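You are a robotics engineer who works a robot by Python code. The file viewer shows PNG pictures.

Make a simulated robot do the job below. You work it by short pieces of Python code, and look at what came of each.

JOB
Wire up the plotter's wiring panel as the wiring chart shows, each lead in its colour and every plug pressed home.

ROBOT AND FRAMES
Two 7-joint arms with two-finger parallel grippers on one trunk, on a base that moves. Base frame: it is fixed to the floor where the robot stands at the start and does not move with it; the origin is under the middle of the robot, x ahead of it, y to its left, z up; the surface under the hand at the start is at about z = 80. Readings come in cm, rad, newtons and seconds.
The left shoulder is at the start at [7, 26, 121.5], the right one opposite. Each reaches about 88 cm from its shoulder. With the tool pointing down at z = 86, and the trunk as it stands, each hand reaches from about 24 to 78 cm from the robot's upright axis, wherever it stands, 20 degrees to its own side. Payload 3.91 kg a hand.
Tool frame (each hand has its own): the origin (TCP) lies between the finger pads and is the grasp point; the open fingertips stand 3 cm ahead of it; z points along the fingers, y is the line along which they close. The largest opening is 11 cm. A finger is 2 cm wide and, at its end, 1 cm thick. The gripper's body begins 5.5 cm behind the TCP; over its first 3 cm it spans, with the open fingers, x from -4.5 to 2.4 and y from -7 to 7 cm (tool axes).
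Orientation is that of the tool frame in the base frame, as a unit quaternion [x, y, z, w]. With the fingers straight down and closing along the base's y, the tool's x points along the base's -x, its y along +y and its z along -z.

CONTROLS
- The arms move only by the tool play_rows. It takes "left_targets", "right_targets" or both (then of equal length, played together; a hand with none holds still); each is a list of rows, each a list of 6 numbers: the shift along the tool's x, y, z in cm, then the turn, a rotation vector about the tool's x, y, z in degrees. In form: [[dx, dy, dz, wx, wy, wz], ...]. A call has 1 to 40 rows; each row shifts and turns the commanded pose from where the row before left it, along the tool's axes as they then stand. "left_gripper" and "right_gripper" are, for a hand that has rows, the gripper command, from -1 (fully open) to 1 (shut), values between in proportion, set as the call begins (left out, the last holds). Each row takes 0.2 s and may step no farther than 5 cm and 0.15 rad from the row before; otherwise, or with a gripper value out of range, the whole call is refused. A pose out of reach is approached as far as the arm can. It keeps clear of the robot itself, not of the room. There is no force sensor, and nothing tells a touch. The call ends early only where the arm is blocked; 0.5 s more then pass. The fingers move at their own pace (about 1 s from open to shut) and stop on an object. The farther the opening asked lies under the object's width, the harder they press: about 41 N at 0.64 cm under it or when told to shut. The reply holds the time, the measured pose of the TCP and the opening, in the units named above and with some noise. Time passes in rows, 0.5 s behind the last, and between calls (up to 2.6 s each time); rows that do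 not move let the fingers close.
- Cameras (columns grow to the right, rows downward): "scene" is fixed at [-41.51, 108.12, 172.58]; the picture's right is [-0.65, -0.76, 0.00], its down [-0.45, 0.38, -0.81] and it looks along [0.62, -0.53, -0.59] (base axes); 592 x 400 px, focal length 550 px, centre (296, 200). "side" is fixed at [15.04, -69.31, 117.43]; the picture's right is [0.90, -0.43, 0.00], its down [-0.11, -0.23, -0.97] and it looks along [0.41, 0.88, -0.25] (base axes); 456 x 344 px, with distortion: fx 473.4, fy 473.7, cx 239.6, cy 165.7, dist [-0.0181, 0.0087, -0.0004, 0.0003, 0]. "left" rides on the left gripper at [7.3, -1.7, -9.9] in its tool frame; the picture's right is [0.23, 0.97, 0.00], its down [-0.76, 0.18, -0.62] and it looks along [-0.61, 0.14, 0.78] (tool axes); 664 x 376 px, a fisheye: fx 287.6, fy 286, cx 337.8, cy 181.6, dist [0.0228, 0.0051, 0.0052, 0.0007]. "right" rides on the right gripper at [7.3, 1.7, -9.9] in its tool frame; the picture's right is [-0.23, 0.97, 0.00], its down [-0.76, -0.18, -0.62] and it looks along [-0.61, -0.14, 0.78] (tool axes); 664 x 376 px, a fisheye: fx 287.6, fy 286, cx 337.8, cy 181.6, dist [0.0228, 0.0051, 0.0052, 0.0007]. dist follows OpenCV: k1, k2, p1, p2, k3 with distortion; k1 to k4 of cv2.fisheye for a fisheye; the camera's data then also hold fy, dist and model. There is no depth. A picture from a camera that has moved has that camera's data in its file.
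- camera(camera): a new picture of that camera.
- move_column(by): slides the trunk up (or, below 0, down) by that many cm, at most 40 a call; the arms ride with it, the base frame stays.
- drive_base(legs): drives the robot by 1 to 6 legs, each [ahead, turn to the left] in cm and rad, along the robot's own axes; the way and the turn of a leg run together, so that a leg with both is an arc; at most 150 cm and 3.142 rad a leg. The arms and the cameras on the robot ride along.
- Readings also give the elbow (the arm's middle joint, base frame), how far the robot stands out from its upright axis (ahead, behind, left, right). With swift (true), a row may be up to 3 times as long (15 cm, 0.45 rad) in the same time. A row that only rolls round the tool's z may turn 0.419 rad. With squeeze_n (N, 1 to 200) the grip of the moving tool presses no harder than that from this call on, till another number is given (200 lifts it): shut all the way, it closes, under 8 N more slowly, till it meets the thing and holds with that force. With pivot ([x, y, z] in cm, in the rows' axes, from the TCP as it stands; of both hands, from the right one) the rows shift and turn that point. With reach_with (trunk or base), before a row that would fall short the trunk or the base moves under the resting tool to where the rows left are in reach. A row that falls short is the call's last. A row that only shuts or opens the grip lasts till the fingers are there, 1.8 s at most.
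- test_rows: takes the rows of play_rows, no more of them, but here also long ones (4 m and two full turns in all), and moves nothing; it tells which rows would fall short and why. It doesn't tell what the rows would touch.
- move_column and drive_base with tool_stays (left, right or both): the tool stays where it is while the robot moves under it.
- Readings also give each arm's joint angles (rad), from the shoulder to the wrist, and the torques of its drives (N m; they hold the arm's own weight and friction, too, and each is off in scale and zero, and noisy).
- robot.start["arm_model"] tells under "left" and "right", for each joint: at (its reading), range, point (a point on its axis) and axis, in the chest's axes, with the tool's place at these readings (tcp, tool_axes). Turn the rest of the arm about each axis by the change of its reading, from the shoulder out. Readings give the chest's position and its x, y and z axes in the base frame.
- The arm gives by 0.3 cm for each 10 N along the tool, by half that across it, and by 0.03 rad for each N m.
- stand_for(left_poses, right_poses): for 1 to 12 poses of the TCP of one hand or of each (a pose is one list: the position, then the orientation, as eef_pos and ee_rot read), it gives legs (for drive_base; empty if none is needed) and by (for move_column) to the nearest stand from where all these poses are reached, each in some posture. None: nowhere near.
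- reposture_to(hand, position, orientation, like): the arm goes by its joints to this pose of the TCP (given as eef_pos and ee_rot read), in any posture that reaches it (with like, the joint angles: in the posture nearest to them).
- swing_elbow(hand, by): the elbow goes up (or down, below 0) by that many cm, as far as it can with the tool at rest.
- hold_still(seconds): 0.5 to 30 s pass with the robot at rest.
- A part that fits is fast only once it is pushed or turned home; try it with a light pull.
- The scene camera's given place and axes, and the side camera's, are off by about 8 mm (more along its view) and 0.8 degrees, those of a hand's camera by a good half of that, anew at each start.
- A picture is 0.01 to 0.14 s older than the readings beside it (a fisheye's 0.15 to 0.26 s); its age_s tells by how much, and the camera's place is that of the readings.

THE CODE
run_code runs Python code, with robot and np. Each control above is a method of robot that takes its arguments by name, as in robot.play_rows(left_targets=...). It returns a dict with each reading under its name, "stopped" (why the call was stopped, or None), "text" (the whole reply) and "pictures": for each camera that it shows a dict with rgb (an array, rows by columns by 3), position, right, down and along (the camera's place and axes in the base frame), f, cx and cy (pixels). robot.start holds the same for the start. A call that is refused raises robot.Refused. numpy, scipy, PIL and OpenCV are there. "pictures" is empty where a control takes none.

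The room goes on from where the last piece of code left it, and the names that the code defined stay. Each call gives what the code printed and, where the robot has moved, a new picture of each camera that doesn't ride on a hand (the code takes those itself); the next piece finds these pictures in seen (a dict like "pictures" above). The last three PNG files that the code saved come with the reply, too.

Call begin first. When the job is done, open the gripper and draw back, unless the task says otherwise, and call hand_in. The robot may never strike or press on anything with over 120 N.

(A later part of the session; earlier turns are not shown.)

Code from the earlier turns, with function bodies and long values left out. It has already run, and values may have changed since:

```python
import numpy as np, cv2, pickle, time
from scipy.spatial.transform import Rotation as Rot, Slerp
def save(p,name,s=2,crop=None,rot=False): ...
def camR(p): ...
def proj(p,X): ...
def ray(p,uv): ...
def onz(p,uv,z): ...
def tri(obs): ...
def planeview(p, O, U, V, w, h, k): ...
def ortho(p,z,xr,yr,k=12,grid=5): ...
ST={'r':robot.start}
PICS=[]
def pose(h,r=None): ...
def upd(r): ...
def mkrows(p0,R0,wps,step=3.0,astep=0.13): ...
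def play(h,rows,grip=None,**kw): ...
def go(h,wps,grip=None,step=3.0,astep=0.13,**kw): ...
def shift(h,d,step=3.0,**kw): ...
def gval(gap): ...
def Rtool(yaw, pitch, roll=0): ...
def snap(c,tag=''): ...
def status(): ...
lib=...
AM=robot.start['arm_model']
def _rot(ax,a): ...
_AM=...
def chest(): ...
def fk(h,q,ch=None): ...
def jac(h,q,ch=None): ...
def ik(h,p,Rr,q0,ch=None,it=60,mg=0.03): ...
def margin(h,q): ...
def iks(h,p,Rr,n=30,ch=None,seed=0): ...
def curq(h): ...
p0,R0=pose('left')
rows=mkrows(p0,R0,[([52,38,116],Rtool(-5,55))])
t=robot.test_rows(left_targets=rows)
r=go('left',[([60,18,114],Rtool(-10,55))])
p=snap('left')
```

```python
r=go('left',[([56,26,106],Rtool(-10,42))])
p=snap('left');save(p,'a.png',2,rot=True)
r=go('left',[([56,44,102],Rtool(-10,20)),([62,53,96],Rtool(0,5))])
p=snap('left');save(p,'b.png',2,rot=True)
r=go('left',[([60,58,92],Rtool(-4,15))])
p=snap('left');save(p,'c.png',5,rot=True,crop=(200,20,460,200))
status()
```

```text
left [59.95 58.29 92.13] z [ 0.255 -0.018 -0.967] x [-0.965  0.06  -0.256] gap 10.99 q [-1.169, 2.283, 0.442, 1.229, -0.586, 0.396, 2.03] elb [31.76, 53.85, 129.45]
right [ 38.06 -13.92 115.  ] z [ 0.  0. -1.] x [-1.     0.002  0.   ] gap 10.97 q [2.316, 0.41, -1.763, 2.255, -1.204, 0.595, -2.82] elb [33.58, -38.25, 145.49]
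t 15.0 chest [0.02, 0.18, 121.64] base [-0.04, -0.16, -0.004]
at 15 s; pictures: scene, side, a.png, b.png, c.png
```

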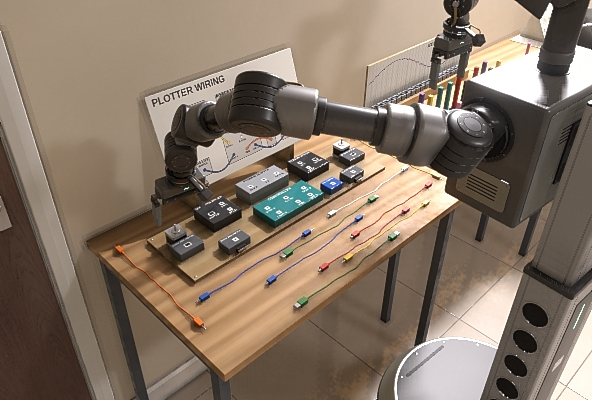

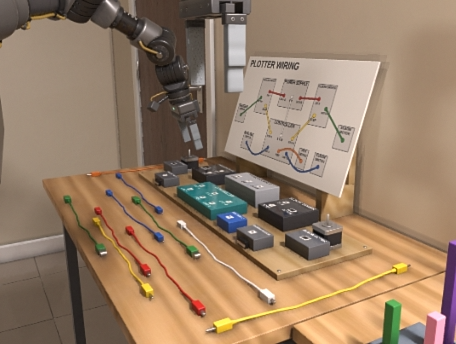

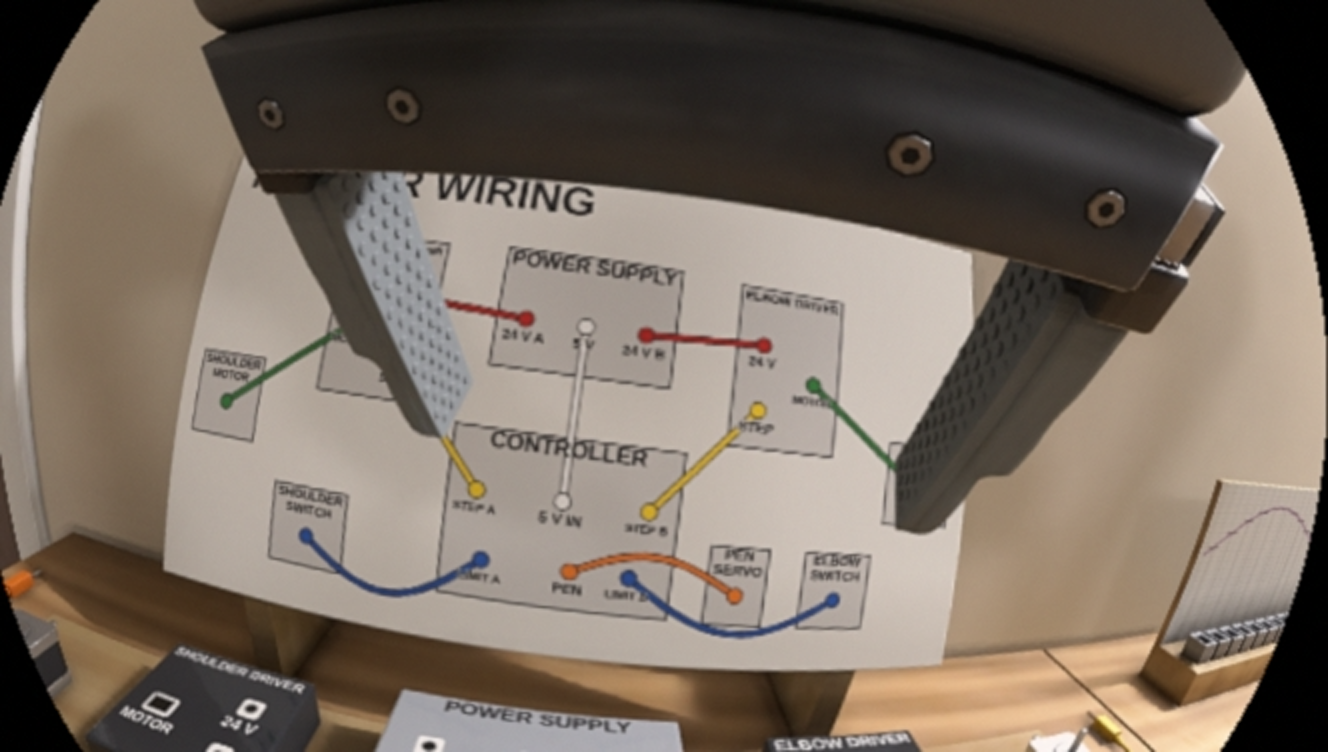

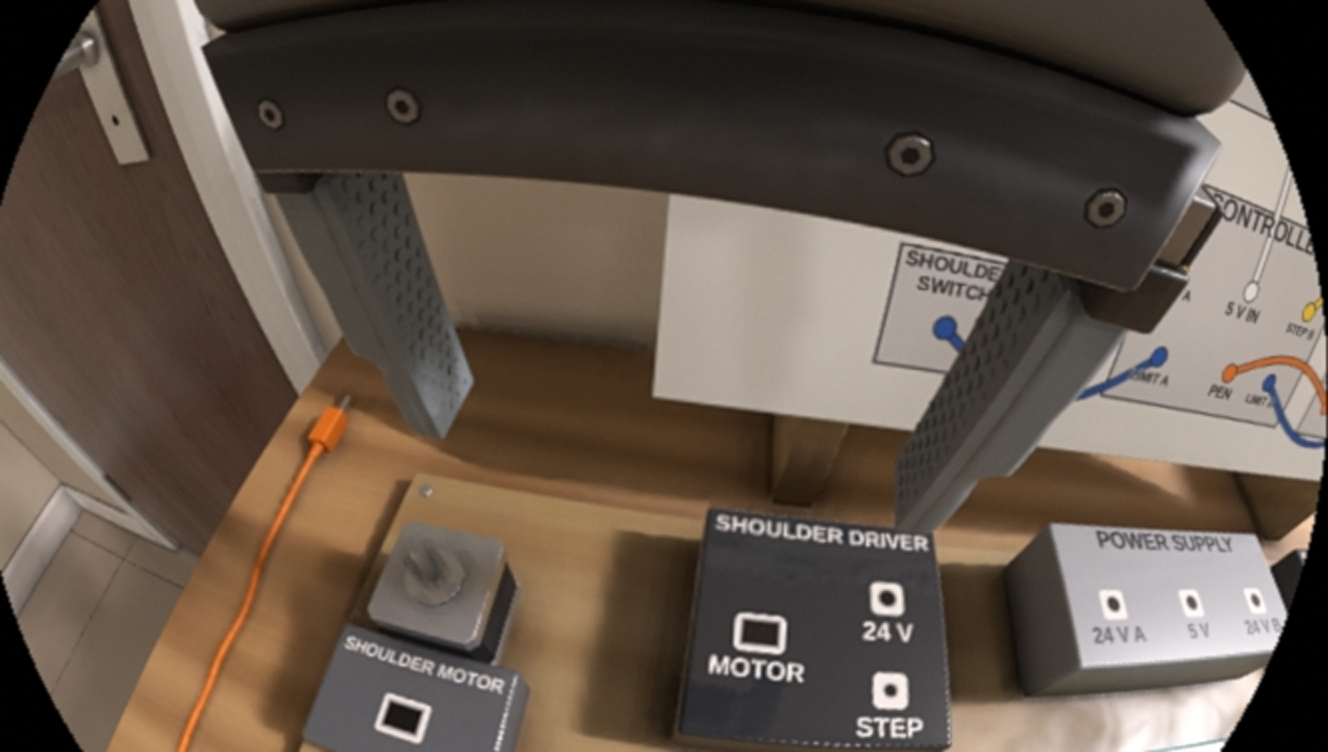

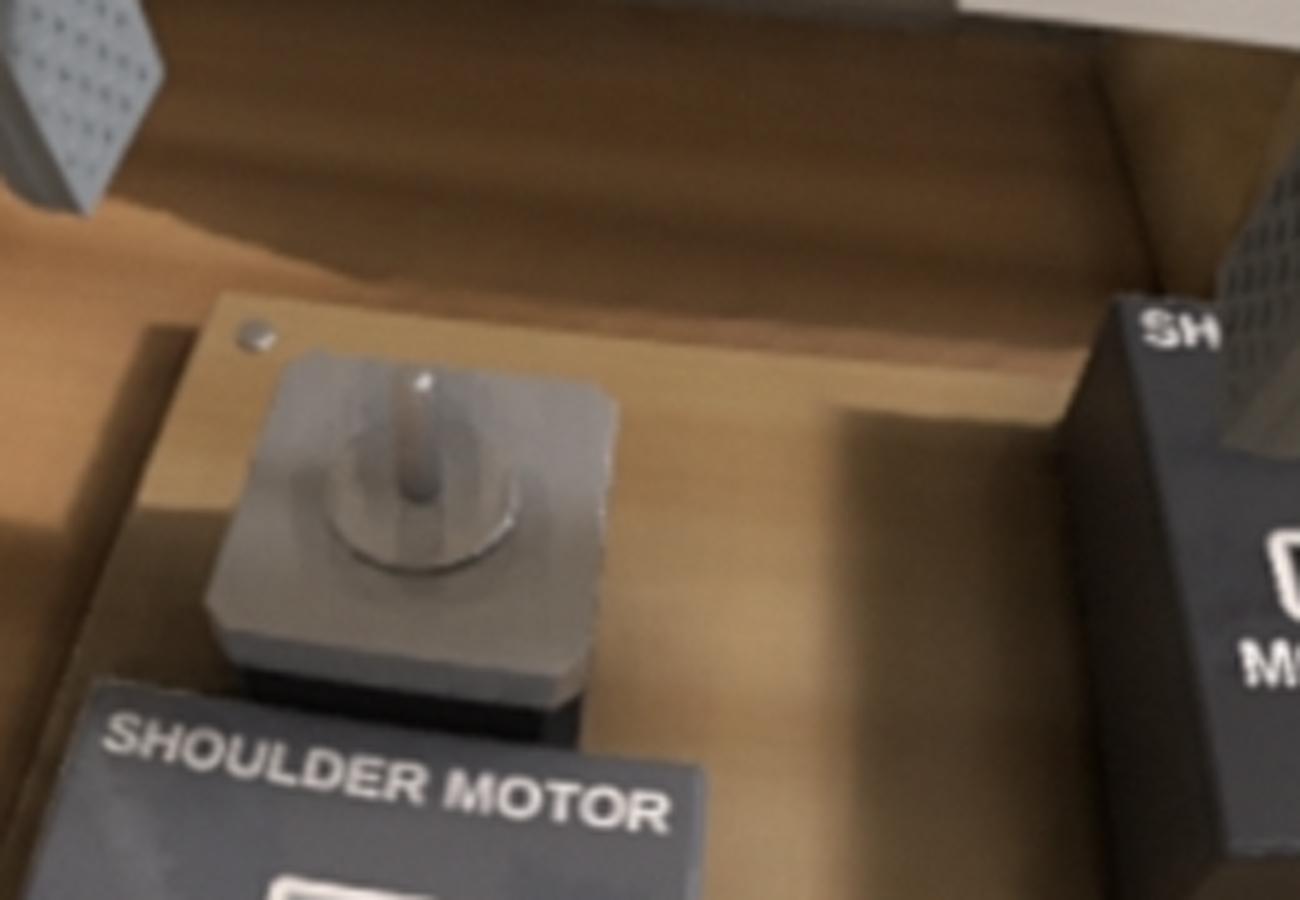

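```python
def look(h,p,Rr,via=[],tag=''):
    r=go(h,via+[(p,Rr)])
    upd(robot.hold_still(seconds=0.5))
    P=snap(h,tag); print(P['id'],pose(h)[0]-p,np.degrees((Rr.inv()*pose(h)[1]).as_rotvec()),curq(h)); return P
V=[]
V.append(look('left',[54,57,91],Rtool(-4,10)))
V.append(look('left',[56,48,92],Rtool(-30,35)))
V.append(look('left',[59,44,92],Rtool(-4,10)))
V.append(look('left',[58,32,93],Rtool(-20,25)))
V.append(look('left',[52,30,92],Rtool(-50,20)))
V.append(look('left',[58,18,93],Rtool(-40,10)))
save(V[0],'a.png',2,rot=True);save(V[3],'b.png',2,rot=True);save(V[5],'c.png',2,rot=True)
```

```text
6 [-0.12 -0.17 -0.07] [-0.016 -0.098 -0.088] [-1.077  2.208  0.391  1.45  -0.661  0.291  2.04 ]
7 [-0.13  0.2   0.15] [-0.02  -0.055  0.295] [-1.037  2.039  0.403  1.707 -0.251  0.122  1.642]
8 [ 0.13 -0.23 -0.1 ] [0.14  0.241 0.243] [-1.131  2.454  0.501  1.532 -0.668  0.246  2.34 ]
9 [-0.06 -0.01  0.19] [0.187 0.114 0.002] [-1.107  2.449  0.585  1.878 -0.504 -0.136  2.286]
10 [ 0.02  0.11 -0.41] [-0.599 -0.061 -0.043] [-1.086  2.435  0.518  1.97  -0.443 -0.009  1.815]
11 [-3.55  7.09 -0.55] [ 1.47  -6.157  5.613] [-1.159  2.56   0.696  1.89  -0.611  0.028  2.   ]
at 26 s; pictures: scene, side, a.png, b.png, c.png
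```

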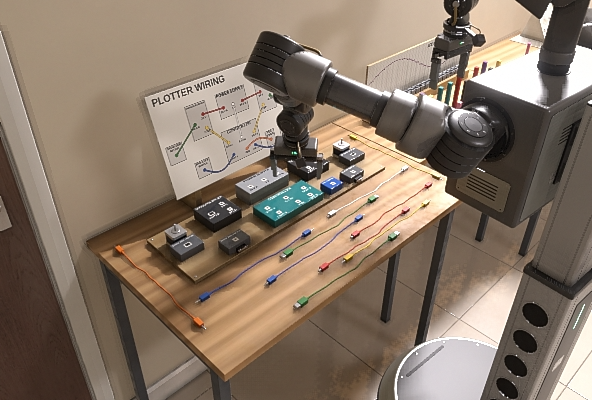

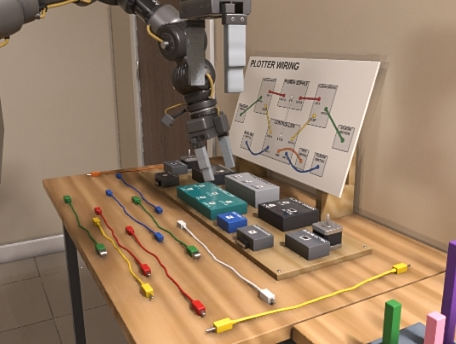

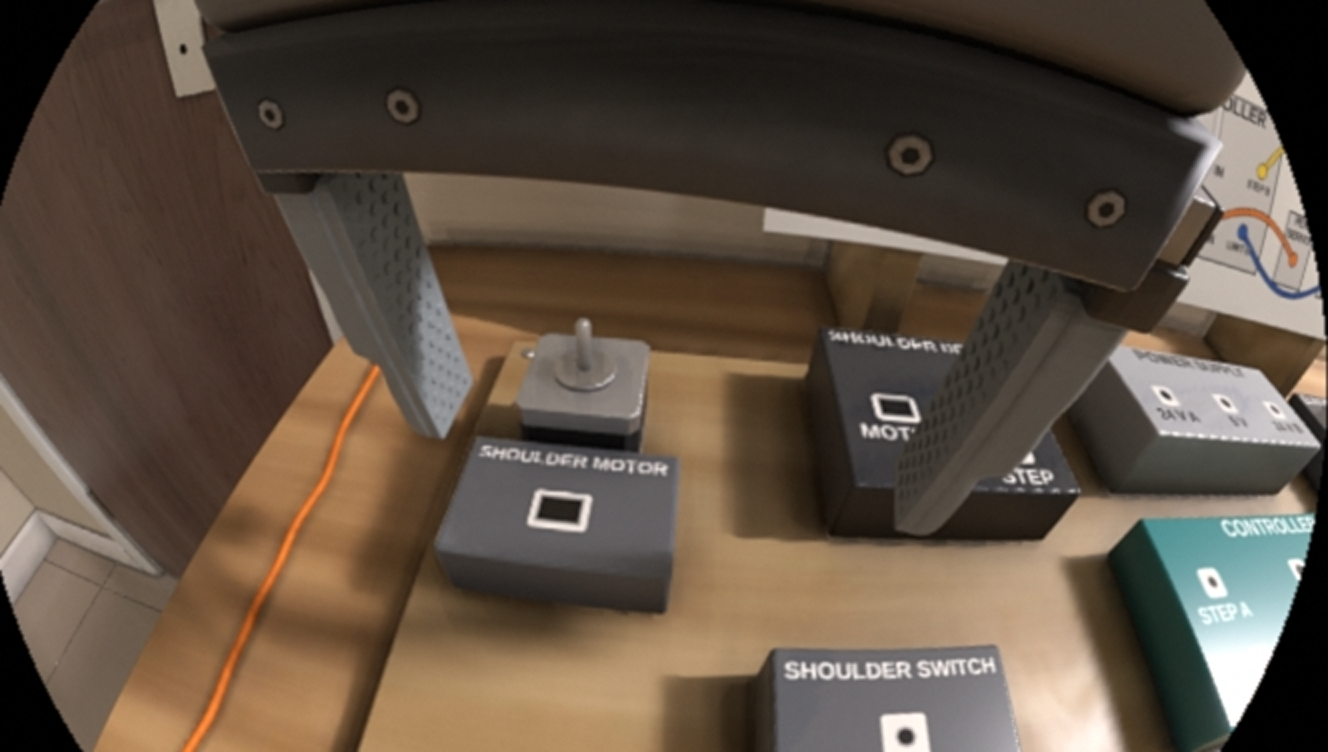

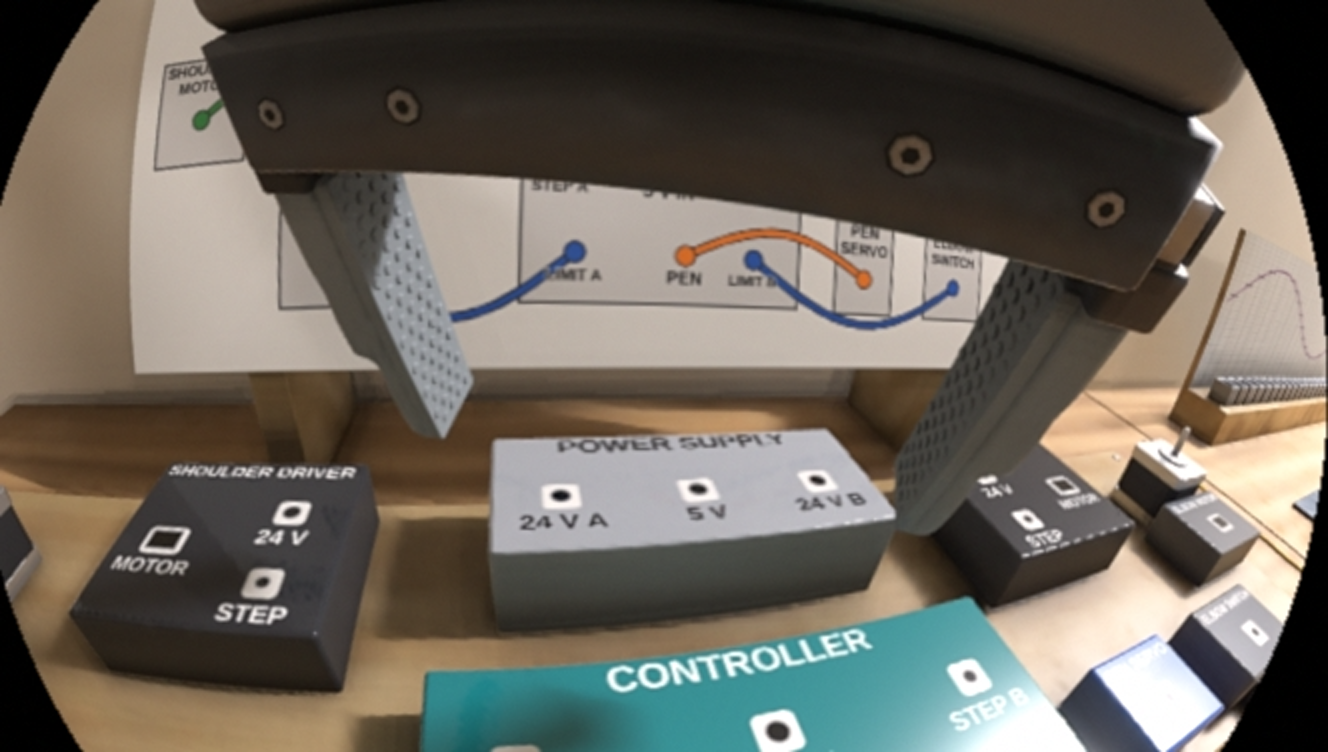

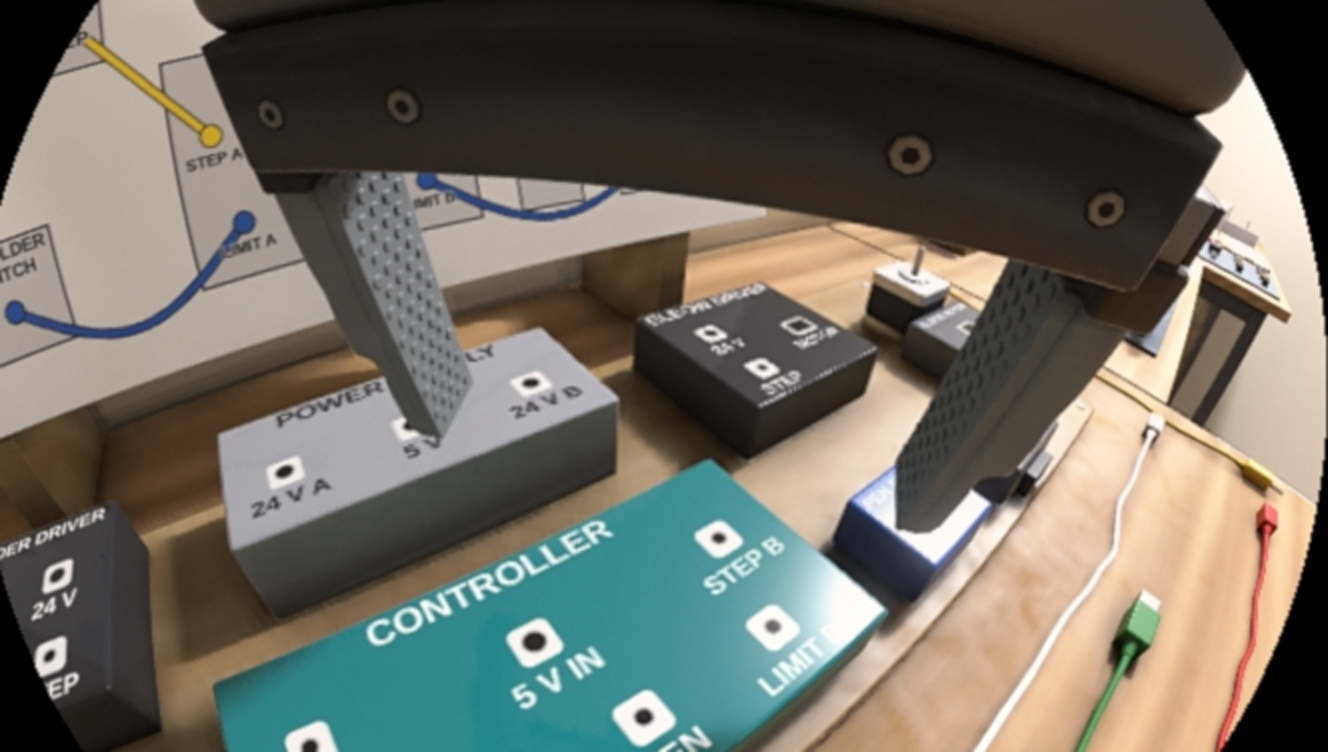

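```python
def best(h,p,Rr,ch,n=16):
    sols=iks(h,p,Rr,n,ch);out=[]
    for q in sols:
        # improve margin in null space
        for i in range(25):
            mg=margin(h,q);mid=_AM[h]['rng'].mean(1)
            g=np.sign(mid-q)*np.exp(-mg/0.2)
            _,_,J,_=jac(h,q,ch);nv=np.linalg.svd(J)[2][-1]
            s=nv@g
            q2,e=ik(h,np.array(p,float),Rr,q+nv*np.clip(s*0.6,-0.15,0.15),ch,it=6)
            if e>0.05 or abs(s)<0.005: break
            q=q2
        out.append(q)
    out.sort(key=lambda q:-margin(h,q).min())
    res=[]
    for q in out:
        if all(np.abs(q-r).max()>0.6 for r in res): res.append(q)
    return res
t0=time.time()
ch=(np.array([-5,29,121.5]),np.eye(3))
for name,p,Rr in [('ins',[60,59,88],Rtool(-4,40)),('ins',[60,30,88],Rtool(-4,40)),('ins',[50,30,88],Rtool(-4,40)),('ins',[60,10,88],Rtool(-4,40)),
   ('pick+y',[38,65,83],Rtool(-90,-50)),('pick+y',[30,40,83],Rtool(-90,-50)),('pick+y',[40,20,83],Rtool(-90,-50)),
   ('pick-y',[40,32,83],Rtool(90,-50)),('pick-y',[30,15,83],Rtool(90,-50)),('pick-y',[35,-5,83],Rtool(90,-50)),('pick-x',[35,50,83],Rtool(0,-50))]:
    print(name,p)
    for q in best('left',p,Rr,ch)[:4]: print('   ',q,'m %.2f'%margin('left',q).min(),'elb',fk('left',q,ch)[2][3])
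print(time.time()-t0)
```

```text
ins [60, 59, 88]
    [ 0.492 -0.002  0.35   1.663 -0.912 -1.431  0.51 ] m 0.40 elb [22.438 55.991 89.536]
    [ 1.736 -0.371  2.348  1.689  0.676 -0.604 -2.879] m 0.03 elb [ 37.915  43.327 125.319]
ins [60, 30, 88]
    [ 0.637 -0.083 -0.789  1.457  0.491 -1.424  0.244] m 0.32 elb [26.063 49.683 92.636]
ins [50, 30, 88]
    [ 0.551  0.062 -0.81   1.821 -0.422 -1.65   1.175] m 0.36 elb [23.655 55.089 90.333]
    [ 1.73  -0.143 -2.258  1.77  -1.029 -0.651 -2.856] m 0.15 elb [ 38.939  47.224 125.464]
ins [60, 10, 88]
pick+y [38, 65, 83]
pick+y [30, 40, 83]
pick+y [40, 20, 83]
pick-y [40, 32, 83]
    [ 0.924  0.576 -1.345  1.806 -0.766 -0.077 -2.241] m 0.70 elb [ 29.059  73.061 101.965]
pick-y [30, 15, 83]
    [ 0.853  0.192 -1.457  1.848 -0.71  -0.49  -2.079] m 0.59 elb [30.655 59.184 96.974]
pick-y [35, -5, 83]
    [ 0.981 -0.371 -1.539  1.033 -0.604 -0.236 -2.156] m 0.03 elb [ 30.424  38.373 102.625]
pick-x [35, 50, 83]
    [ 1.564 -0.332  2.48   1.337  1.274  0.901 -2.327] m 0.07 elb [ 38.363  44.457 118.833]
10.11651349067688
at 26 s; pictures: none, as the robot has not moved
```

```python
lib = r'''
def _Kmat(a): return np.array([[0,-a[2],a[1]],[a[2],0,-a[0]],[-a[1],a[0],0]])
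for h in _AM:
    _AM[h]['K']=np.array([_Kmat(a) for a in _AM[h]['ax']]);_AM[h]['K2']=_AM[h]['K']@_AM[h]['K']
def fkb(h,Q):
    m=_AM[h];n=len(Q);Rm=np.tile(np.eye(3),(n,1,1));t=np.zeros((n,3));pts=np.zeros((n,7,3));axs=np.zeros((n,7,3))
    for i in range(7):
        pts[:,i]=Rm@m['pt'][i]+t;axs[:,i]=Rm@m['ax'][i];a=(Q[:,i]-m['at'][i])[:,None,None]
        A=np.eye(3)+np.sin(a)*m['K'][i]+(1-np.cos(a))*m['K2'][i]
        Rm=Rm@A;t=pts[:,i]-Rm@m['pt'][i]
    return Rm@m['tcp']+t,Rm@m['R'],pts,axs
def ikb(h,P,RM,Q,it=50,opt=True):
    # P,RM in chest axes; no limits forced, soft push to the middle
    m=_AM[h];Q=Q.copy();lo,hi=m['rng'].T;mid=(lo+hi)/2
    for i in range(it):
        p,Rm,pts,axs=fkb(h,Q)
        e=np.concatenate([P-p,Rot.from_matrix(RM@Rm.transpose(0,2,1)).as_rotvec()*20],1)
        J=np.concatenate([np.cross(axs,p[:,None]-pts),axs*20],2).transpose(0,2,1)
        Ji=J.transpose(0,2,1)@np.linalg.inv(J@J.transpose(0,2,1)+np.eye(6)*(4 if i<it//3 else 0.05))
        dq=(Ji@e[...,None])[...,0]
        if opt and i<it-5:
            mg=np.minimum(Q-lo,hi-Q);w=np.exp(-(mg-mg.min(1,keepdims=True))/0.12);g=np.sign(mid-Q)*w/w.sum(1,keepdims=True)*0.3
            dq+=g-(Ji@(J@g[...,None]))[...,0]
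        dq*=np.minimum(1,0.5/(np.abs(dq).max(1,keepdims=True)+1e-9));Q+=dq
        Q=mid+(Q-mid+np.pi)%(2*np.pi)-np.pi
    return Q,np.linalg.norm(e,axis=1),np.minimum(Q-lo,hi-Q).min(1)
def sols(h,p,Rr,c=None,n=60,mmin=-0.0,seed=0):
    if c is None: c,C=chest()
    else: C=np.eye(3)
    m=_AM[h];g=np.random.default_rng(seed);Q=g.uniform(m['rng'][:,0],m['rng'][:,1],(n,7))
    Q,e,mg=ikb(h,(C.T@(np.array(p,float)-c))[None],(C.T@Rr.as_matrix())[None],Q)
    res=[]
    for i in np.argsort(-mg):
        if e[i]<0.1 and mg[i]>mmin and all(np.abs(Q[i]-r[0]).max()>0.7 for r in res): res.append((Q[i],mg[i],C@fkb(h,Q[i:i+1])[2][0,3]+c))
    return res
'''
open('lib4.py','w').write(lib); exec(lib)
t0=time.time()
T=[('ins',[60,59,88],Rtool(-4,40)),('ins',[60,30,88],Rtool(-4,40)),('ins',[50,30,88],Rtool(-4,40)),('ins',[60,10,88],Rtool(-4,40)),
   ('pick+y',[38,65,83],Rtool(-90,-50)),('pick+y',[30,40,83],Rtool(-90,-50)),('pick+y',[40,20,83],Rtool(-90,-50)),
   ('pick-y',[40,32,83],Rtool(90,-50)),('pick-y',[30,15,83],Rtool(90,-50)),('pick-y',[35,-5,83],Rtool(90,-50)),('pick-x',[35,50,83],Rtool(0,-50))]
for name,p,Rr in T:
    print(name,p)
    for cz in (110,121.5,135):
        for q,mg,el in sols('left',p,Rr,np.array([0,29,cz]),mmin=-0.15)[:3]: print('   ',cz,q,'m %.2f'%mg,'elb',el.round())
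print(time.time()-t0)
```

```text
ins [60, 59, 88]
    110 [ 1.791  0.845 -1.926  2.007 -0.97  -0.55   2.547] m 0.46 elb [ 34.  81. 115.]
    110 [ 0.525 -0.033  0.149  2.037  0.128 -1.871 -0.328] m 0.14 elb [29. 54. 79.]
    110 [ 0.638 -0.295  0.582  2.026 -0.592 -1.889 -0.094] m 0.11 elb [31. 46. 82.]
    121.5 [ 1.341  0.87  -1.691  1.877 -0.775 -0.736  2.217] m 0.64 elb [ 33.  82. 115.]
    121.5 [ 0.386 -0.077  0.048  1.87   0.865 -1.553 -0.988] m 0.32 elb [24. 52. 88.]
    121.5 [ 0.355 -0.172  0.347  1.904 -0.147 -1.541 -0.29 ] m 0.23 elb [23. 50. 87.]
    135 [ 0.368  0.574 -0.543  1.589 -0.509 -0.894  1.092] m 0.92 elb [ 21.  74. 106.]
    135 [ 0.776  0.782 -1.29   1.597 -0.397 -0.765  1.607] m 0.92 elb [ 28.  80. 115.]
    135 [ 1.44  -0.355  2.399  1.594  0.447 -0.804 -2.747] m 0.05 elb [ 43.  44. 128.]
ins [60, 30, 88]
    110 [ 0.727 -0.053 -0.732  1.797  0.056 -1.824  0.625] m 0.18 elb [34. 51. 83.]
    110 [ 2.073 -0.16  -2.344  1.756 -0.819 -0.329 -2.903] m 0.10 elb [ 40.  47. 126.]
    110 [ 1.641  0.063 -1.667  1.666 -1.442 -0.637  3.095] m -0.09 elb [ 45.  54. 112.]
    121.5 [ 0.618  0.047 -0.875  1.668  0.06  -1.547  0.761] m 0.45 elb [31. 54. 92.]
    121.5 [ 1.313  0.092 -1.586  1.533 -1.3   -0.931  2.805] m 0.17 elb [ 44.  55. 112.]
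    121.5 [ 1.804 -0.202 -2.438  1.622 -0.773 -0.5   -2.952] m 0.05 elb [ 43.  45. 128.]
    135 [ 0.833  0.154 -1.362  1.342 -0.427 -1.14   1.708] m 0.56 elb [ 35.  58. 110.]
    135 [ 0.601  0.099 -1.097  1.364  0.054 -1.192  0.994] m 0.50 elb [ 30.  56. 105.]
    135 [ 1.487 -0.265 -2.609  1.319 -0.606 -0.563 -3.067] m -0.07 elb [ 43.  44. 129.]
ins [50, 30, 88]
    110 [ 2.049 -0.179 -2.137  2.075 -1.162 -0.465 -2.55 ] m 0.22 elb [ 40.  46. 125.]
    110 [ 0.608 -0.043 -0.798  2.107 -0.136 -2.047  0.86 ] m -0.04 elb [30. 51. 80.]
    110 [ 0.939  0.139 -1.309  2.098  0.624 -2.065  0.695] m -0.06 elb [38. 57. 88.]
    121.5 [ 0.599  0.167 -1.112  1.973  0.033 -1.74   1.033] m 0.27 elb [29. 59. 91.]
    121.5 [ 1.708 -0.193 -2.219  1.914 -1.22  -0.714 -2.614] m 0.21 elb [ 44.  45. 125.]
    135 [ 0.75   0.227 -1.458  1.662 -0.452 -1.378  1.856] m 0.63 elb [ 33.  61. 108.]
    135 [ 0.584  0.21  -1.43   1.665  0.417 -1.381  0.965] m 0.61 elb [ 28.  60. 104.]
    135 [ 1.405 -0.203 -2.392  1.608 -0.951 -0.874 -2.891] m 0.11 elb [ 43.  45. 127.]
ins [60, 10, 88]
    110 [ 0.952 -0.418 -0.935  1.188 -0.092 -1.636  1.035] m -0.02 elb [35. 37. 92.]
    110 [ 1.11  -0.461 -0.803  0.979 -1.088 -1.533  1.935] m -0.06 elb [37. 36. 97.]
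    110 [ 0.95  -0.473 -1.071  1.114  0.683 -1.614  0.395] m -0.07 elb [34. 35. 92.]
    121.5 [ 0.905 -0.365 -1.113  1.014 -0.267 -1.383  1.356] m 0.04 elb [ 35.  39. 101.]
    121.5 [ 1.112 -0.4   -1.265  0.858 -0.872 -1.182  2.071] m 0.00 elb [ 38.  38. 107.]
    121.5 [ 0.792 -0.435 -1.094  0.989  0.442 -1.361  0.648] m -0.03 elb [32. 37. 99.]
    135 [ 0.851 -0.492 -1.347  0.475 -0.093 -0.94   1.398] m -0.09 elb [ 31.  34. 114.]
pick+y [38, 65, 83]
    110 [ 1.892  0.087 -2.554  2.283 -1.425  0.054  1.978] m 0.01 elb [ 44.  57. 120.]
    121.5 [ 1.571  0.087 -2.587  2.007 -1.467 -0.122  1.949] m -0.02 elb [ 45.  57. 119.]
    121.5 [ 0.267 -0.549  0.241  1.999  1.562 -0.146  2.481] m -0.15 elb [19. 36. 91.]
    135 [ 1.217  0.098 -2.545  1.517 -1.467 -0.296  1.727] m -0.00 elb [ 42.  57. 120.]
    135 [ 0.156 -0.447  0.28   1.537  1.386 -0.238  3.031] m -0.05 elb [ 15.  39. 101.]
    135 [ 0.294  0.563 -1.005  1.686 -0.03  -2.064 -0.734] m -0.06 elb [ 18.  73. 104.]
pick+y [30, 40, 83]
    110 [ 1.869 -0.5   -2.16   2.039 -1.435  0.57   2.259] m -0.10 elb [ 38.  35. 118.]
    121.5 [ 1.509 -0.53  -2.379  1.771 -1.503  0.355  2.186] m -0.13 elb [ 38.  34. 117.]
    135 [ 1.082 -0.519 -2.575  1.23  -1.571  0.125  1.916] m -0.12 elb [ 34.  35. 118.]
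pick+y [40, 20, 83]
pick-y [40, 32, 83]
    110 [ 1.142  0.647 -1.358  2.194 -0.84  -0.168 -1.829] m 0.32 elb [36. 75. 97.]
    110 [ 1.924 -0.465  2.677  2.174  1.497 -0.227 -1.62 ] m -0.11 elb [ 40.  39. 119.]
    121.5 [ 0.941  0.629 -1.479  1.975 -0.648 -0.179 -2.178] m 0.54 elb [ 33.  75. 103.]
    121.5 [ 1.598 -0.447  2.633  1.91   1.459 -0.38  -1.608] m -0.07 elb [ 42.  40. 120.]
    135 [ 0.907  0.512 -1.842  1.604 -0.26  -0.002 -2.376] m 0.63 elb [ 34.  71. 113.]
    135 [ 0.513  0.477 -1.11   1.558 -0.784 -0.137 -2.694] m 0.31 elb [ 25.  70. 105.]
    135 [ 1.236 -0.407  2.522  1.448  1.348 -0.497 -1.405] m -0.01 elb [ 40.  42. 121.]
pick-y [30, 15, 83]
    110 [ 1.21   0.106 -1.572  2.187 -0.821 -0.61  -1.477] m 0.33 elb [42. 56. 97.]
    110 [ 0.121 -0.343 -0.959  2.181  1.084 -1.984  1.632] m 0.02 elb [13. 40. 76.]
    121.5 [ 0.815  0.188 -1.525  1.967 -0.67  -0.619 -2.045] m 0.55 elb [35. 59. 96.]
    121.5 [-0.121 -0.505 -0.674  1.906  1.418 -1.81   0.789] m -0.10 elb [ 6. 35. 89.]
    135 [ 0.732  0.168 -1.797  1.598 -0.251 -0.377 -2.356] m 0.57 elb [ 32.  58. 106.]
    135 [-0.098 -0.28  -0.254  1.495 -1.107 -0.943  2.855] m 0.12 elb [ 6. 44. 99.]
pick-y [35, -5, 83]
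    110 [ 1.21  -0.363 -1.529  1.411 -0.745 -0.39  -1.723] m 0.04 elb [39. 39. 98.]
    121.5 [ 0.885 -0.348 -1.507  1.197 -0.621 -0.41  -2.167] m 0.05 elb [ 34.  39. 100.]
    135 [ 0.675 -0.459 -1.563  0.66  -0.421 -0.119 -2.546] m -0.06 elb [ 27.  35. 110.]
    135 [ 0.405 -0.524 -0.786  0.624 -0.516 -0.474  2.898] m -0.12 elb [ 21.  34. 107.]
pick-x [35, 50, 83]
    110 [ 1.762  0.389 -2.187  1.831 -1.216  0.894  2.863] m 0.14 elb [ 43.  67. 115.]
    110 [ 1.915 -0.462  2.536  1.844  1.105  0.921 -2.639] m -0.06 elb [ 40.  40. 119.]
    121.5 [ 1.515  0.314 -2.246  1.596 -1.19   0.757  2.731] m 0.27 elb [ 44.  64. 118.]
    121.5 [ 1.608 -0.428  2.485  1.611  1.111  0.784 -2.553] m -0.03 elb [ 42.  41. 120.]
    135 [ 1.209  0.152 -2.323  1.093 -1.21   0.746  2.454] m 0.24 elb [ 42.  58. 120.]
    135 [ 1.222 -0.305  2.39   1.084  1.234  0.734 -2.267] m 0.10 elb [ 41.  46. 120.]
3.9455342292785645
at 26 s; pictures: none, as the robot has not moved
```

```python
lib = r'''
def follow(h,poses,Q,c,C=np.eye(3),it=4):
    # poses: list of (p,Rot) in world; returns joint paths and the least margin
    m=_AM[h];lo,hi=m['rng'].T;mid=(lo+hi)/2;Q=Q.copy();out=[];MG=[]
    for P,Rr in poses:
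        P=C.T@(np.array(P,float)-c);RM=(C.T@Rr.as_matrix())[None]
        for i in range(it):
            p,Rm,pts,axs=fkb(h,Q)
            e=np.concatenate([P-p,Rot.from_matrix(RM@Rm.transpose(0,2,1)).as_rotvec()*20],1)
            J=np.concatenate([np.cross(axs,p[:,None]-pts),axs*20],2).transpose(0,2,1)
            Ji=J.transpose(0,2,1)@np.linalg.inv(J@J.transpose(0,2,1)+np.eye(6)*0.1)
            dq=(Ji@e[...,None])[...,0]
            if i<it-1:
                mg=np.minimum(Q-lo,hi-Q);w=np.exp(-(mg-mg.min(1,keepdims=True))/0.1);g=np.sign(mid-Q)*w/w.sum(1,keepdims=True)*0.15
                dq+=g-(Ji@(J@g[...,None]))[...,0]
            dq*=np.minimum(1,0.4/(np.abs(dq).max(1,keepdims=True)+1e-9));Q+=dq
        mg=np.minimum(Q-lo,hi-Q).min(1);mg[np.linalg.norm(e,axis=1)>0.5]=-1
        out.append(Q.copy());MG.append(mg)
    return np.array(out),np.array(MG)
def ypath(pts,step=4,ast=8):
    # pts: list of (p,yaw,pitch); even steps in yaw and pitch
    out=[(np.array(pts[0][0],float),Rtool(pts[0][1],pts[0][2]))]
    for a,b in zip(pts[:-1],pts[1:]):
        pa,pb=np.array(a[0],float),np.array(b[0],float)
        n=max(1,int(np.ceil(max(np.linalg.norm(pb-pa)/step,np.hypot(b[1]-a[1],b[2]-a[2])/ast))))
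        for i in range(1,n+1):
            t=i/n;out.append((pa+(pb-pa)*t,Rtool(a[1]+(b[1]-a[1])*t,a[2]+(b[2]-a[2])*t)))
    return out
'''
open('lib5.py','w').write(lib); exec(lib)
for cz in (121.5,132):
  c=np.array([0,0,cz])
  s=sols('left',[38,0,83],Rtool(90,-48),c)
  Q0=np.array([x[0] for x in s[:1]]);print(cz,Q0)
  for xs in (52,62):
    for psi in (-15,0,20,40,60):
        row=[]
        for ys in (-10,0,10,20,30,40,50,60):
            path=ypath([([38,0,83],90,-48),([38,0,90],90,-48),([xs-8,max(ys,10),94],psi,42),([xs,ys,88],psi,42)])
            Qs,MG=follow('left',path,Q0,c);row.append('%5.2f/%5.2f'%(MG.min(0).max(),MG[-1].max()))
        print(cz,xs,'yaw %3d'%psi,' '.join(row))
```

```text
121.5 [[ 0.939  0.549 -1.493  2.012 -0.683 -0.299 -2.108]]
121.5 52 yaw -15  0.03/ 0.03  0.02/ 0.02 -0.26/-0.26 -0.90/-0.90 -1.32/-1.32 -1.53/-1.53 -1.71/-1.66 -1.93/-1.74
121.5 52 yaw   0 -0.02/-0.02  0.09/ 0.16  0.09/ 0.25 -0.03/ 0.00 -0.77/-0.77 -1.20/-1.20 -1.43/-1.40 -1.68/-1.53
121.5 52 yaw  20 -0.19/-0.19  0.00/ 0.00  0.03/ 0.18  0.05/ 0.14 -0.07/ 0.22 -0.37/-0.37 -0.89/-0.89 -1.25/-1.13
121.5 52 yaw  40 -0.36/-0.36 -0.11/-0.11  0.00/ 0.09  0.10/ 0.11  0.01/ 0.10 -0.02/ 0.18 -0.10/-0.10 -0.60/-0.54
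121.5 52 yaw  60 -1.00/-1.00 -0.21/-0.21 -0.01/ 0.02  0.10/ 0.10  0.06/ 0.08  0.00/ 0.10  0.02/ 0.17  0.03/ 0.03
121.5 62 yaw -15 -0.19/-0.08 -0.21/-0.14 -0.38/-0.38 -0.78/-0.78 -1.12/-1.10 -1.36/-1.28 -1.56/-1.35 -1.69/-1.29
121.5 62 yaw   0 -0.03/-0.03  0.05/ 0.05 -0.05/-0.05 -0.31/-0.31 -0.69/-0.69 -1.01/-0.97 -1.29/-1.12 -1.48/-1.14
121.5 62 yaw  20 -0.18/-0.18  0.09/ 0.09  0.22/ 0.27  0.19/ 0.19 -0.06/-0.06 -0.38/-0.38 -0.75/-0.65 -1.06/-0.77
121.5 62 yaw  40 -1.00/-1.00 -0.09/-0.09  0.12/ 0.16  0.15/ 0.21  0.14/ 0.25  0.11/ 0.11 -0.15/-0.15 -0.50/-0.33
121.5 62 yaw  60 -1.20/-1.00 -0.68/-0.68  0.02/ 0.02  0.12/ 0.13  0.10/ 0.16  0.10/ 0.20  0.15/ 0.19 -0.03/-0.03
132 [[ 0.901  0.489 -1.765  1.739 -0.363 -0.175 -2.317]]
132 52 yaw -15 -0.05/-0.05 -0.06/-0.06 -0.28/-0.28 -1.31/-1.23 -1.68/-1.55 -1.77/-1.61 -1.83/-1.60 -1.89/-1.48
132 52 yaw   0 -0.01/-0.01  0.04/ 0.18  0.04/ 0.11 -0.18/-0.18 -1.27/-1.16 -1.56/-1.37 -1.63/-1.41 -1.69/-1.36
132 52 yaw  20 -0.19/-0.19  0.01/ 0.02  0.01/ 0.16 -0.05/ 0.19 -0.09/ 0.05 -0.65/-0.51 -1.20/-0.93 -1.35/-1.02
132 52 yaw  40 -1.00/-1.00 -0.11/-0.11 -0.01/ 0.10  0.02/ 0.11 -0.04/ 0.16  0.02/ 0.25 -0.18/-0.14 -0.78/-0.43
132 52 yaw  60 -1.53/-1.53 -0.25/-0.25 -0.02/ 0.02  0.06/ 0.09  0.02/ 0.11  0.01/ 0.17  0.11/ 0.33  0.02/ 0.02
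132 62 yaw -15 -0.29/-0.16 -0.29/-0.20 -0.32/-0.32 -0.77/-0.52 -1.18/-0.81 -1.36/-0.98 -1.42/-0.97 -1.35/-0.80
132 62 yaw   0 -0.10/-0.10 -0.02/-0.02 -0.09/-0.09 -0.24/-0.24 -0.73/-0.46 -1.09/-0.70 -1.24/-0.80 -1.25/-0.74
132 62 yaw  20 -1.00/-1.00  0.08/ 0.08  0.17/ 0.17  0.08/ 0.08 -0.09/-0.09 -0.41/-0.27 -0.79/-0.44 -0.92/-0.51
132 62 yaw  40 -1.00/-1.00 -0.16/-0.16  0.12/ 0.16  0.13/ 0.26  0.16/ 0.24  0.05/ 0.05 -0.15/-0.12 -0.44/-0.25
132 62 yaw  60 -1.30/-1.00 -1.40/-1.40 -0.05/-0.05  0.10/ 0.16  0.11/ 0.22  0.15/ 0.31  0.14/ 0.14 -0.01/-0.01
at 26 s; pictures: none, as the robot has not moved
```

```python
# config 2: Rtool(yaw+180, -pitch): pick = Rtool(theta,+beta) (pin points along theta), insert = Rtool(psi+180,-(90-beta))
for cz in (121.5,132):
  c=np.array([0,0,cz])
  for th in (0,-45,-90,-135,-180,-225):
    row=[]
    for py in (-30,-15,0,15,30,45):
        s=sols('left',[38,py,83],Rtool(th,42),c,n=30)
        row.append('%5.2f'%s[0][1] if s else '  -  ')
    print('pick',cz,th,' '.join(row))
  s=sols('left',[38,0,83],Rtool(-90,42),c)
  Q0=np.array([x[0] for x in s[:1]]);print(cz,Q0)
  for xs in (52,62):
    for psi in (-30,-15,0,20,40):
        row=[]
        for ys in (-25,-15,-5,5,15,25,35,45):
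            path=ypath([([38,0,83],-90,42),([38,0,90],-90,42),([xs-8,max(ys,0),94],psi-180,-48),([xs,ys,88],psi-180,-48)])
            Qs,MG=follow('left',path,Q0,c);row.append('%5.2f/%5.2f'%(MG.min(0).max(),MG[-1].max()))
        print(cz,xs,'yaw %3d'%psi,' '.join(row))
```

```text
pick 121.5 0   -    0.14  0.10  0.15  0.09  0.27
pick 121.5 -45  0.04  0.40  0.31  0.17  0.25  0.55
pick 121.5 -90  0.09  0.49  0.49  0.41  0.54  0.66
pick 121.5 -135   -    0.30  0.67  0.60  0.47  0.28
pick 121.5 -180   -     -    0.26  0.35  0.25  0.36
pick 121.5 -225   -     -     -    0.18  0.14  0.09
121.5 [[ 1.084  0.498 -1.64   2.028 -0.696 -0.345  1.176]]
121.5 52 yaw -30 -0.01/-0.01  0.16/ 0.24  0.16/ 0.49  0.13/ 0.46  0.01/ 0.38 -0.01/ 0.39  0.02/ 0.49  0.07/ 0.67
121.5 52 yaw -15 -0.20/-0.20 -0.01/ 0.02 -0.01/ 0.20  0.01/ 0.36 -1.00/ 0.36 -1.00/ 0.34 -0.01/ 0.40  0.06/ 0.56
121.5 52 yaw   0 -0.42/-0.42 -0.16/-0.16 -0.11/ 0.01 -0.08/ 0.18 -0.12/ 0.18 -1.00/ 0.32 -1.00/ 0.35  0.05/ 0.48
121.5 52 yaw  20 -1.00/-1.00 -0.37/-0.37 -0.17/-0.15 -0.12/ 0.01 -0.03/ 0.07 -0.19/ 0.05 -1.00/ 0.27  0.05/ 0.44
121.5 52 yaw  40 -1.74/-1.00 -1.00/-1.00 -0.28/-0.28 -0.14/-0.07 -0.01/ 0.07 -0.01/ 0.03 -0.14/ 0.04 -0.10/ 0.20
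121.5 62 yaw -30 -0.02/-0.02  0.25/ 0.29  0.25/ 0.55  0.33/ 0.79  0.33/ 0.71  0.29/ 0.72  0.30/ 0.82  0.33/ 1.00
121.5 62 yaw -15 -0.21/-0.21  0.12/ 0.12  0.20/ 0.37  0.28/ 0.64  0.32/ 0.69  0.28/ 0.66  0.29/ 0.72  0.33/ 0.87
121.5 62 yaw   0 -1.00/-1.00 -0.08/-0.08  0.12/ 0.16  0.21/ 0.41  0.24/ 0.53  0.27/ 0.65  0.29/ 0.68  0.31/ 0.79
121.5 62 yaw  20 -1.00/-1.00 -1.00/-1.00 -0.07/-0.07  0.06/ 0.16  0.14/ 0.25  0.12/ 0.34  0.20/ 0.58  0.26/ 0.77
121.5 62 yaw  40 -1.28/-1.00 -1.00/-1.00 -0.33/-0.33 -0.04/-0.01  0.11/ 0.14  0.07/ 0.17  0.07/ 0.24  0.16/ 0.41
pick 132 0   -    0.19  0.35  0.47  0.40  0.57
pick 132 -45  0.03  0.46  0.58  0.47  0.54  0.80
pick 132 -90  0.05  0.49  0.76  0.68  0.81  0.80
pick 132 -135   -    0.21  0.61  0.61  0.53  0.37
pick 132 -180   -     -    0.12  0.32  0.27  0.31
pick 132 -225   -     -     -    0.12  0.14  0.13
132 [[ 0.836  0.466 -1.595  1.753 -0.589 -0.298  0.837]]
132 52 yaw -30  0.02/ 0.02  0.16/ 0.28  0.16/ 0.39 -1.00/ 0.32 -1.00/ 0.62  0.22/ 0.63  0.23/ 0.72  0.27/ 0.90
132 52 yaw -15 -0.19/-0.19  0.02/ 0.06  0.02/ 0.26  0.00/ 0.12 -1.00/-0.95 -1.00/ 0.57  0.22/ 0.64  0.26/ 0.79
132 52 yaw   0 -0.45/-0.45 -0.13/-0.13 -0.11/ 0.05 -0.08/ 0.20 -0.23/ 0.11 -1.00/-0.91 -1.00/ 0.59  0.26/ 0.71
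132 52 yaw  20 -1.00/-1.00 -0.40/-0.40 -0.18/-0.14 -0.13/ 0.04 -0.09/ 0.07 -0.25/ 0.13 -0.39/-0.08 -1.00/ 0.67
132 52 yaw  40 -1.94/-1.00 -1.00/-1.00 -0.31/-0.31 -0.16/-0.07 -0.03/ 0.04 -0.10/ 0.04 -0.16/ 0.13 -0.02/ 0.45
132 62 yaw -30 -0.19/-0.19  0.25/ 0.27  0.25/ 0.54  0.32/ 0.80  0.38/ 0.94  0.39/ 0.95  0.40/ 1.05  0.41/ 1.06
132 62 yaw -15 -1.00/-1.00  0.12/ 0.12  0.20/ 0.38  0.28/ 0.63  0.34/ 0.85  0.36/ 0.89  0.38/ 0.95  0.40/ 1.11
132 62 yaw   0 -1.00/-1.00 -0.10/-0.10  0.13/ 0.18  0.22/ 0.44  0.27/ 0.54  0.30/ 0.80  0.35/ 0.90  0.37/ 1.02
132 62 yaw  20 -1.00/-1.00 -1.00/-1.00 -0.09/-0.09  0.07/ 0.18  0.11/ 0.33  0.15/ 0.47  0.27/ 0.75  0.32/ 0.98
132 62 yaw  40 -1.00/-1.00 -1.00/-1.00 -1.00/-1.00 -0.05/-0.03  0.07/ 0.18  0.06/ 0.25  0.11/ 0.40  0.24/ 0.71
at 26 s; pictures: none, as the robot has not moved
```

```python
p0=pose('left')[0]
r=shift('left',[0,1,3]);print(pose('left')[0]-p0)
r=go('left',[([48,40,106],Rtool(-35,10)),([35,55,112],Rtool(-60,0))])
r=go('left',[([25,62,115],Rtool(-150,10))])
status()
p=snap('left');save(p,'a.png',2,rot=True)
print(r['text'])
```

```text
[0.05 0.98 2.91]
left [ 25.2   61.97 115.04] z [-0.147 -0.081 -0.986] x [ 0.852  0.495 -0.168] gap 10.99 q [0.11, 2.375, -0.497, 1.866, -1.168, 0.775, -0.922] elb [6.84, 53.36, 147.7]
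right [ 37.98 -14.11 114.96] z [ 0.  0. -1.] x [-1.     0.002  0.   ] gap 10.97 q [2.321, 0.41, -1.761, 2.251, -1.206, 0.602, -2.824] elb [33.68, -38.33, 145.63]
t 32.9 chest [0.04, 0.05, 121.46] base [-0.04, -0.15, -0.004]
time: 32.9
left_eef_pos: [25.2, 61.97, 115.04]
left_ee_rot: [0.962, 0.259, -0.082, 0.02]
left_finger_gap: 10.99
left_joint angles: [0.11, 2.375, -0.497, 1.866, -1.168, 0.775, -0.922]
left_joint torques: [6.59, 20.58, 5.87, -5.15, -0.26, 0.14, 0.06]
left_elbow: [6.84, 53.36, 147.7]
right_eef_pos: [37.98, -14.11, 114.96]
right_ee_rot: [0.001, 1.0, 0.0, 0.0]
right_finger_gap: 10.97
right_joint angles: [2.321, 0.41, -1.761, 2.251, -1.206, 0.602, -2.824]
right_joint torques: [22.7, -0.94, 7.79, -2.86, -0.11, -0.04, 0.02]
right_elbow: [33.68, -38.33, 145.63]
left joints allow a turn about the tool's z of: [2.094, -3.84]
trunk travel left (down, up): [-72.5, 21.5]
robot x, y, heading: [-0.04, -0.15, -0.004]
stands out: [43.1, 28.4, 70.6, 45.1]
chest position: [0.04, 0.05, 121.46]
chest axes: [[1.0, 0.0, -0.0001], [0.0, 1.0, -0.0001], [0.0001, 0.0001, 1.0]]
at 33 s; pictures: scene, side, a.png
```

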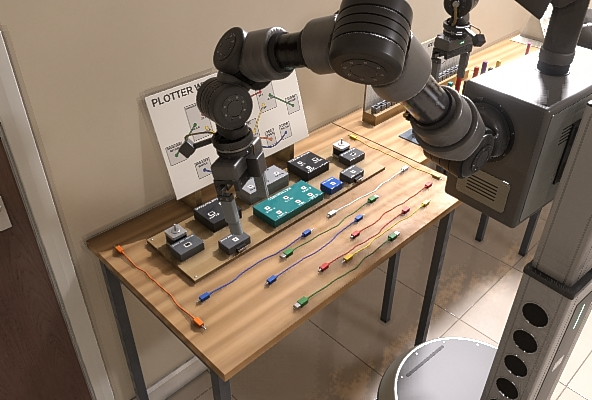

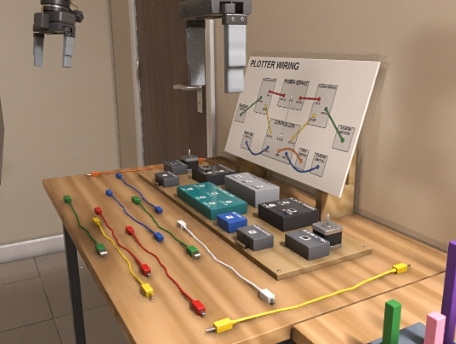

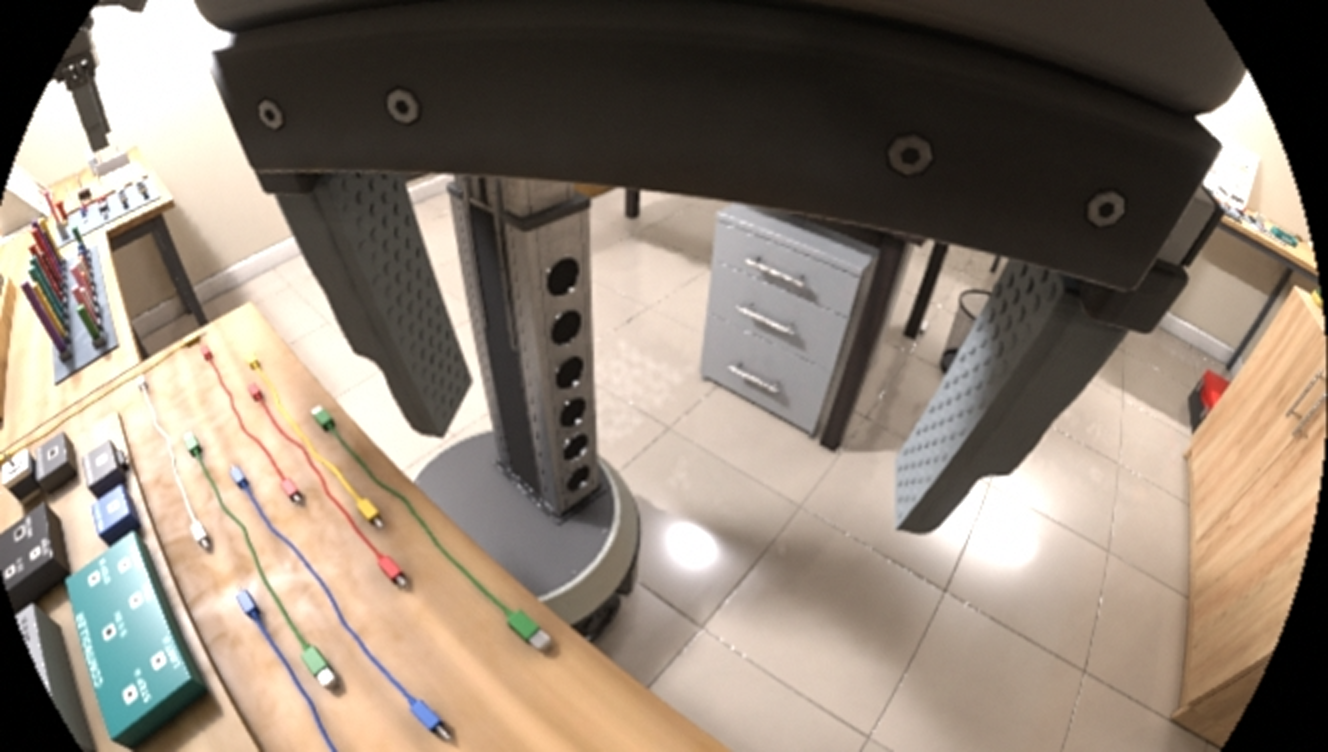

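```python
save(ortho(PICS[-1],0,(-160,60),(-100,180),k=4,grid=20),'a.png',1)
for ch in ([0,0,121.5],):
  for h,sg in(('left',1),('right',-1)):
    print(h,sols(h,[40,sg*35,110],Rtool(180,-20),np.array(ch))[:3])
```

```text
left [(array([ 2.605, -0.23 ,  2.332,  2.499,  0.722,  0.025, -0.442]), np.float64(0.014213073386193376), array([ 27.917,  19.541, 152.526])), (array([-0.347,  2.362,  0.436,  2.504, -0.864,  0.041, -0.177]), np.float64(0.00880899635573451), array([ 19.09 ,  51.655, 146.738]))]
right [(array([ 2.606, -0.232,  2.333,  2.5  ,  0.721,  0.025, -0.44 ]), np.float64(0.013597137054122133), array([ 27.899, -19.543, 152.515])), (array([-0.348,  2.363,  0.439,  2.505, -0.864,  0.041, -0.175]), np.float64(0.008384289536986334), array([ 19.127, -51.668, 146.745]))]
at 33 s; pictures: a.png
```

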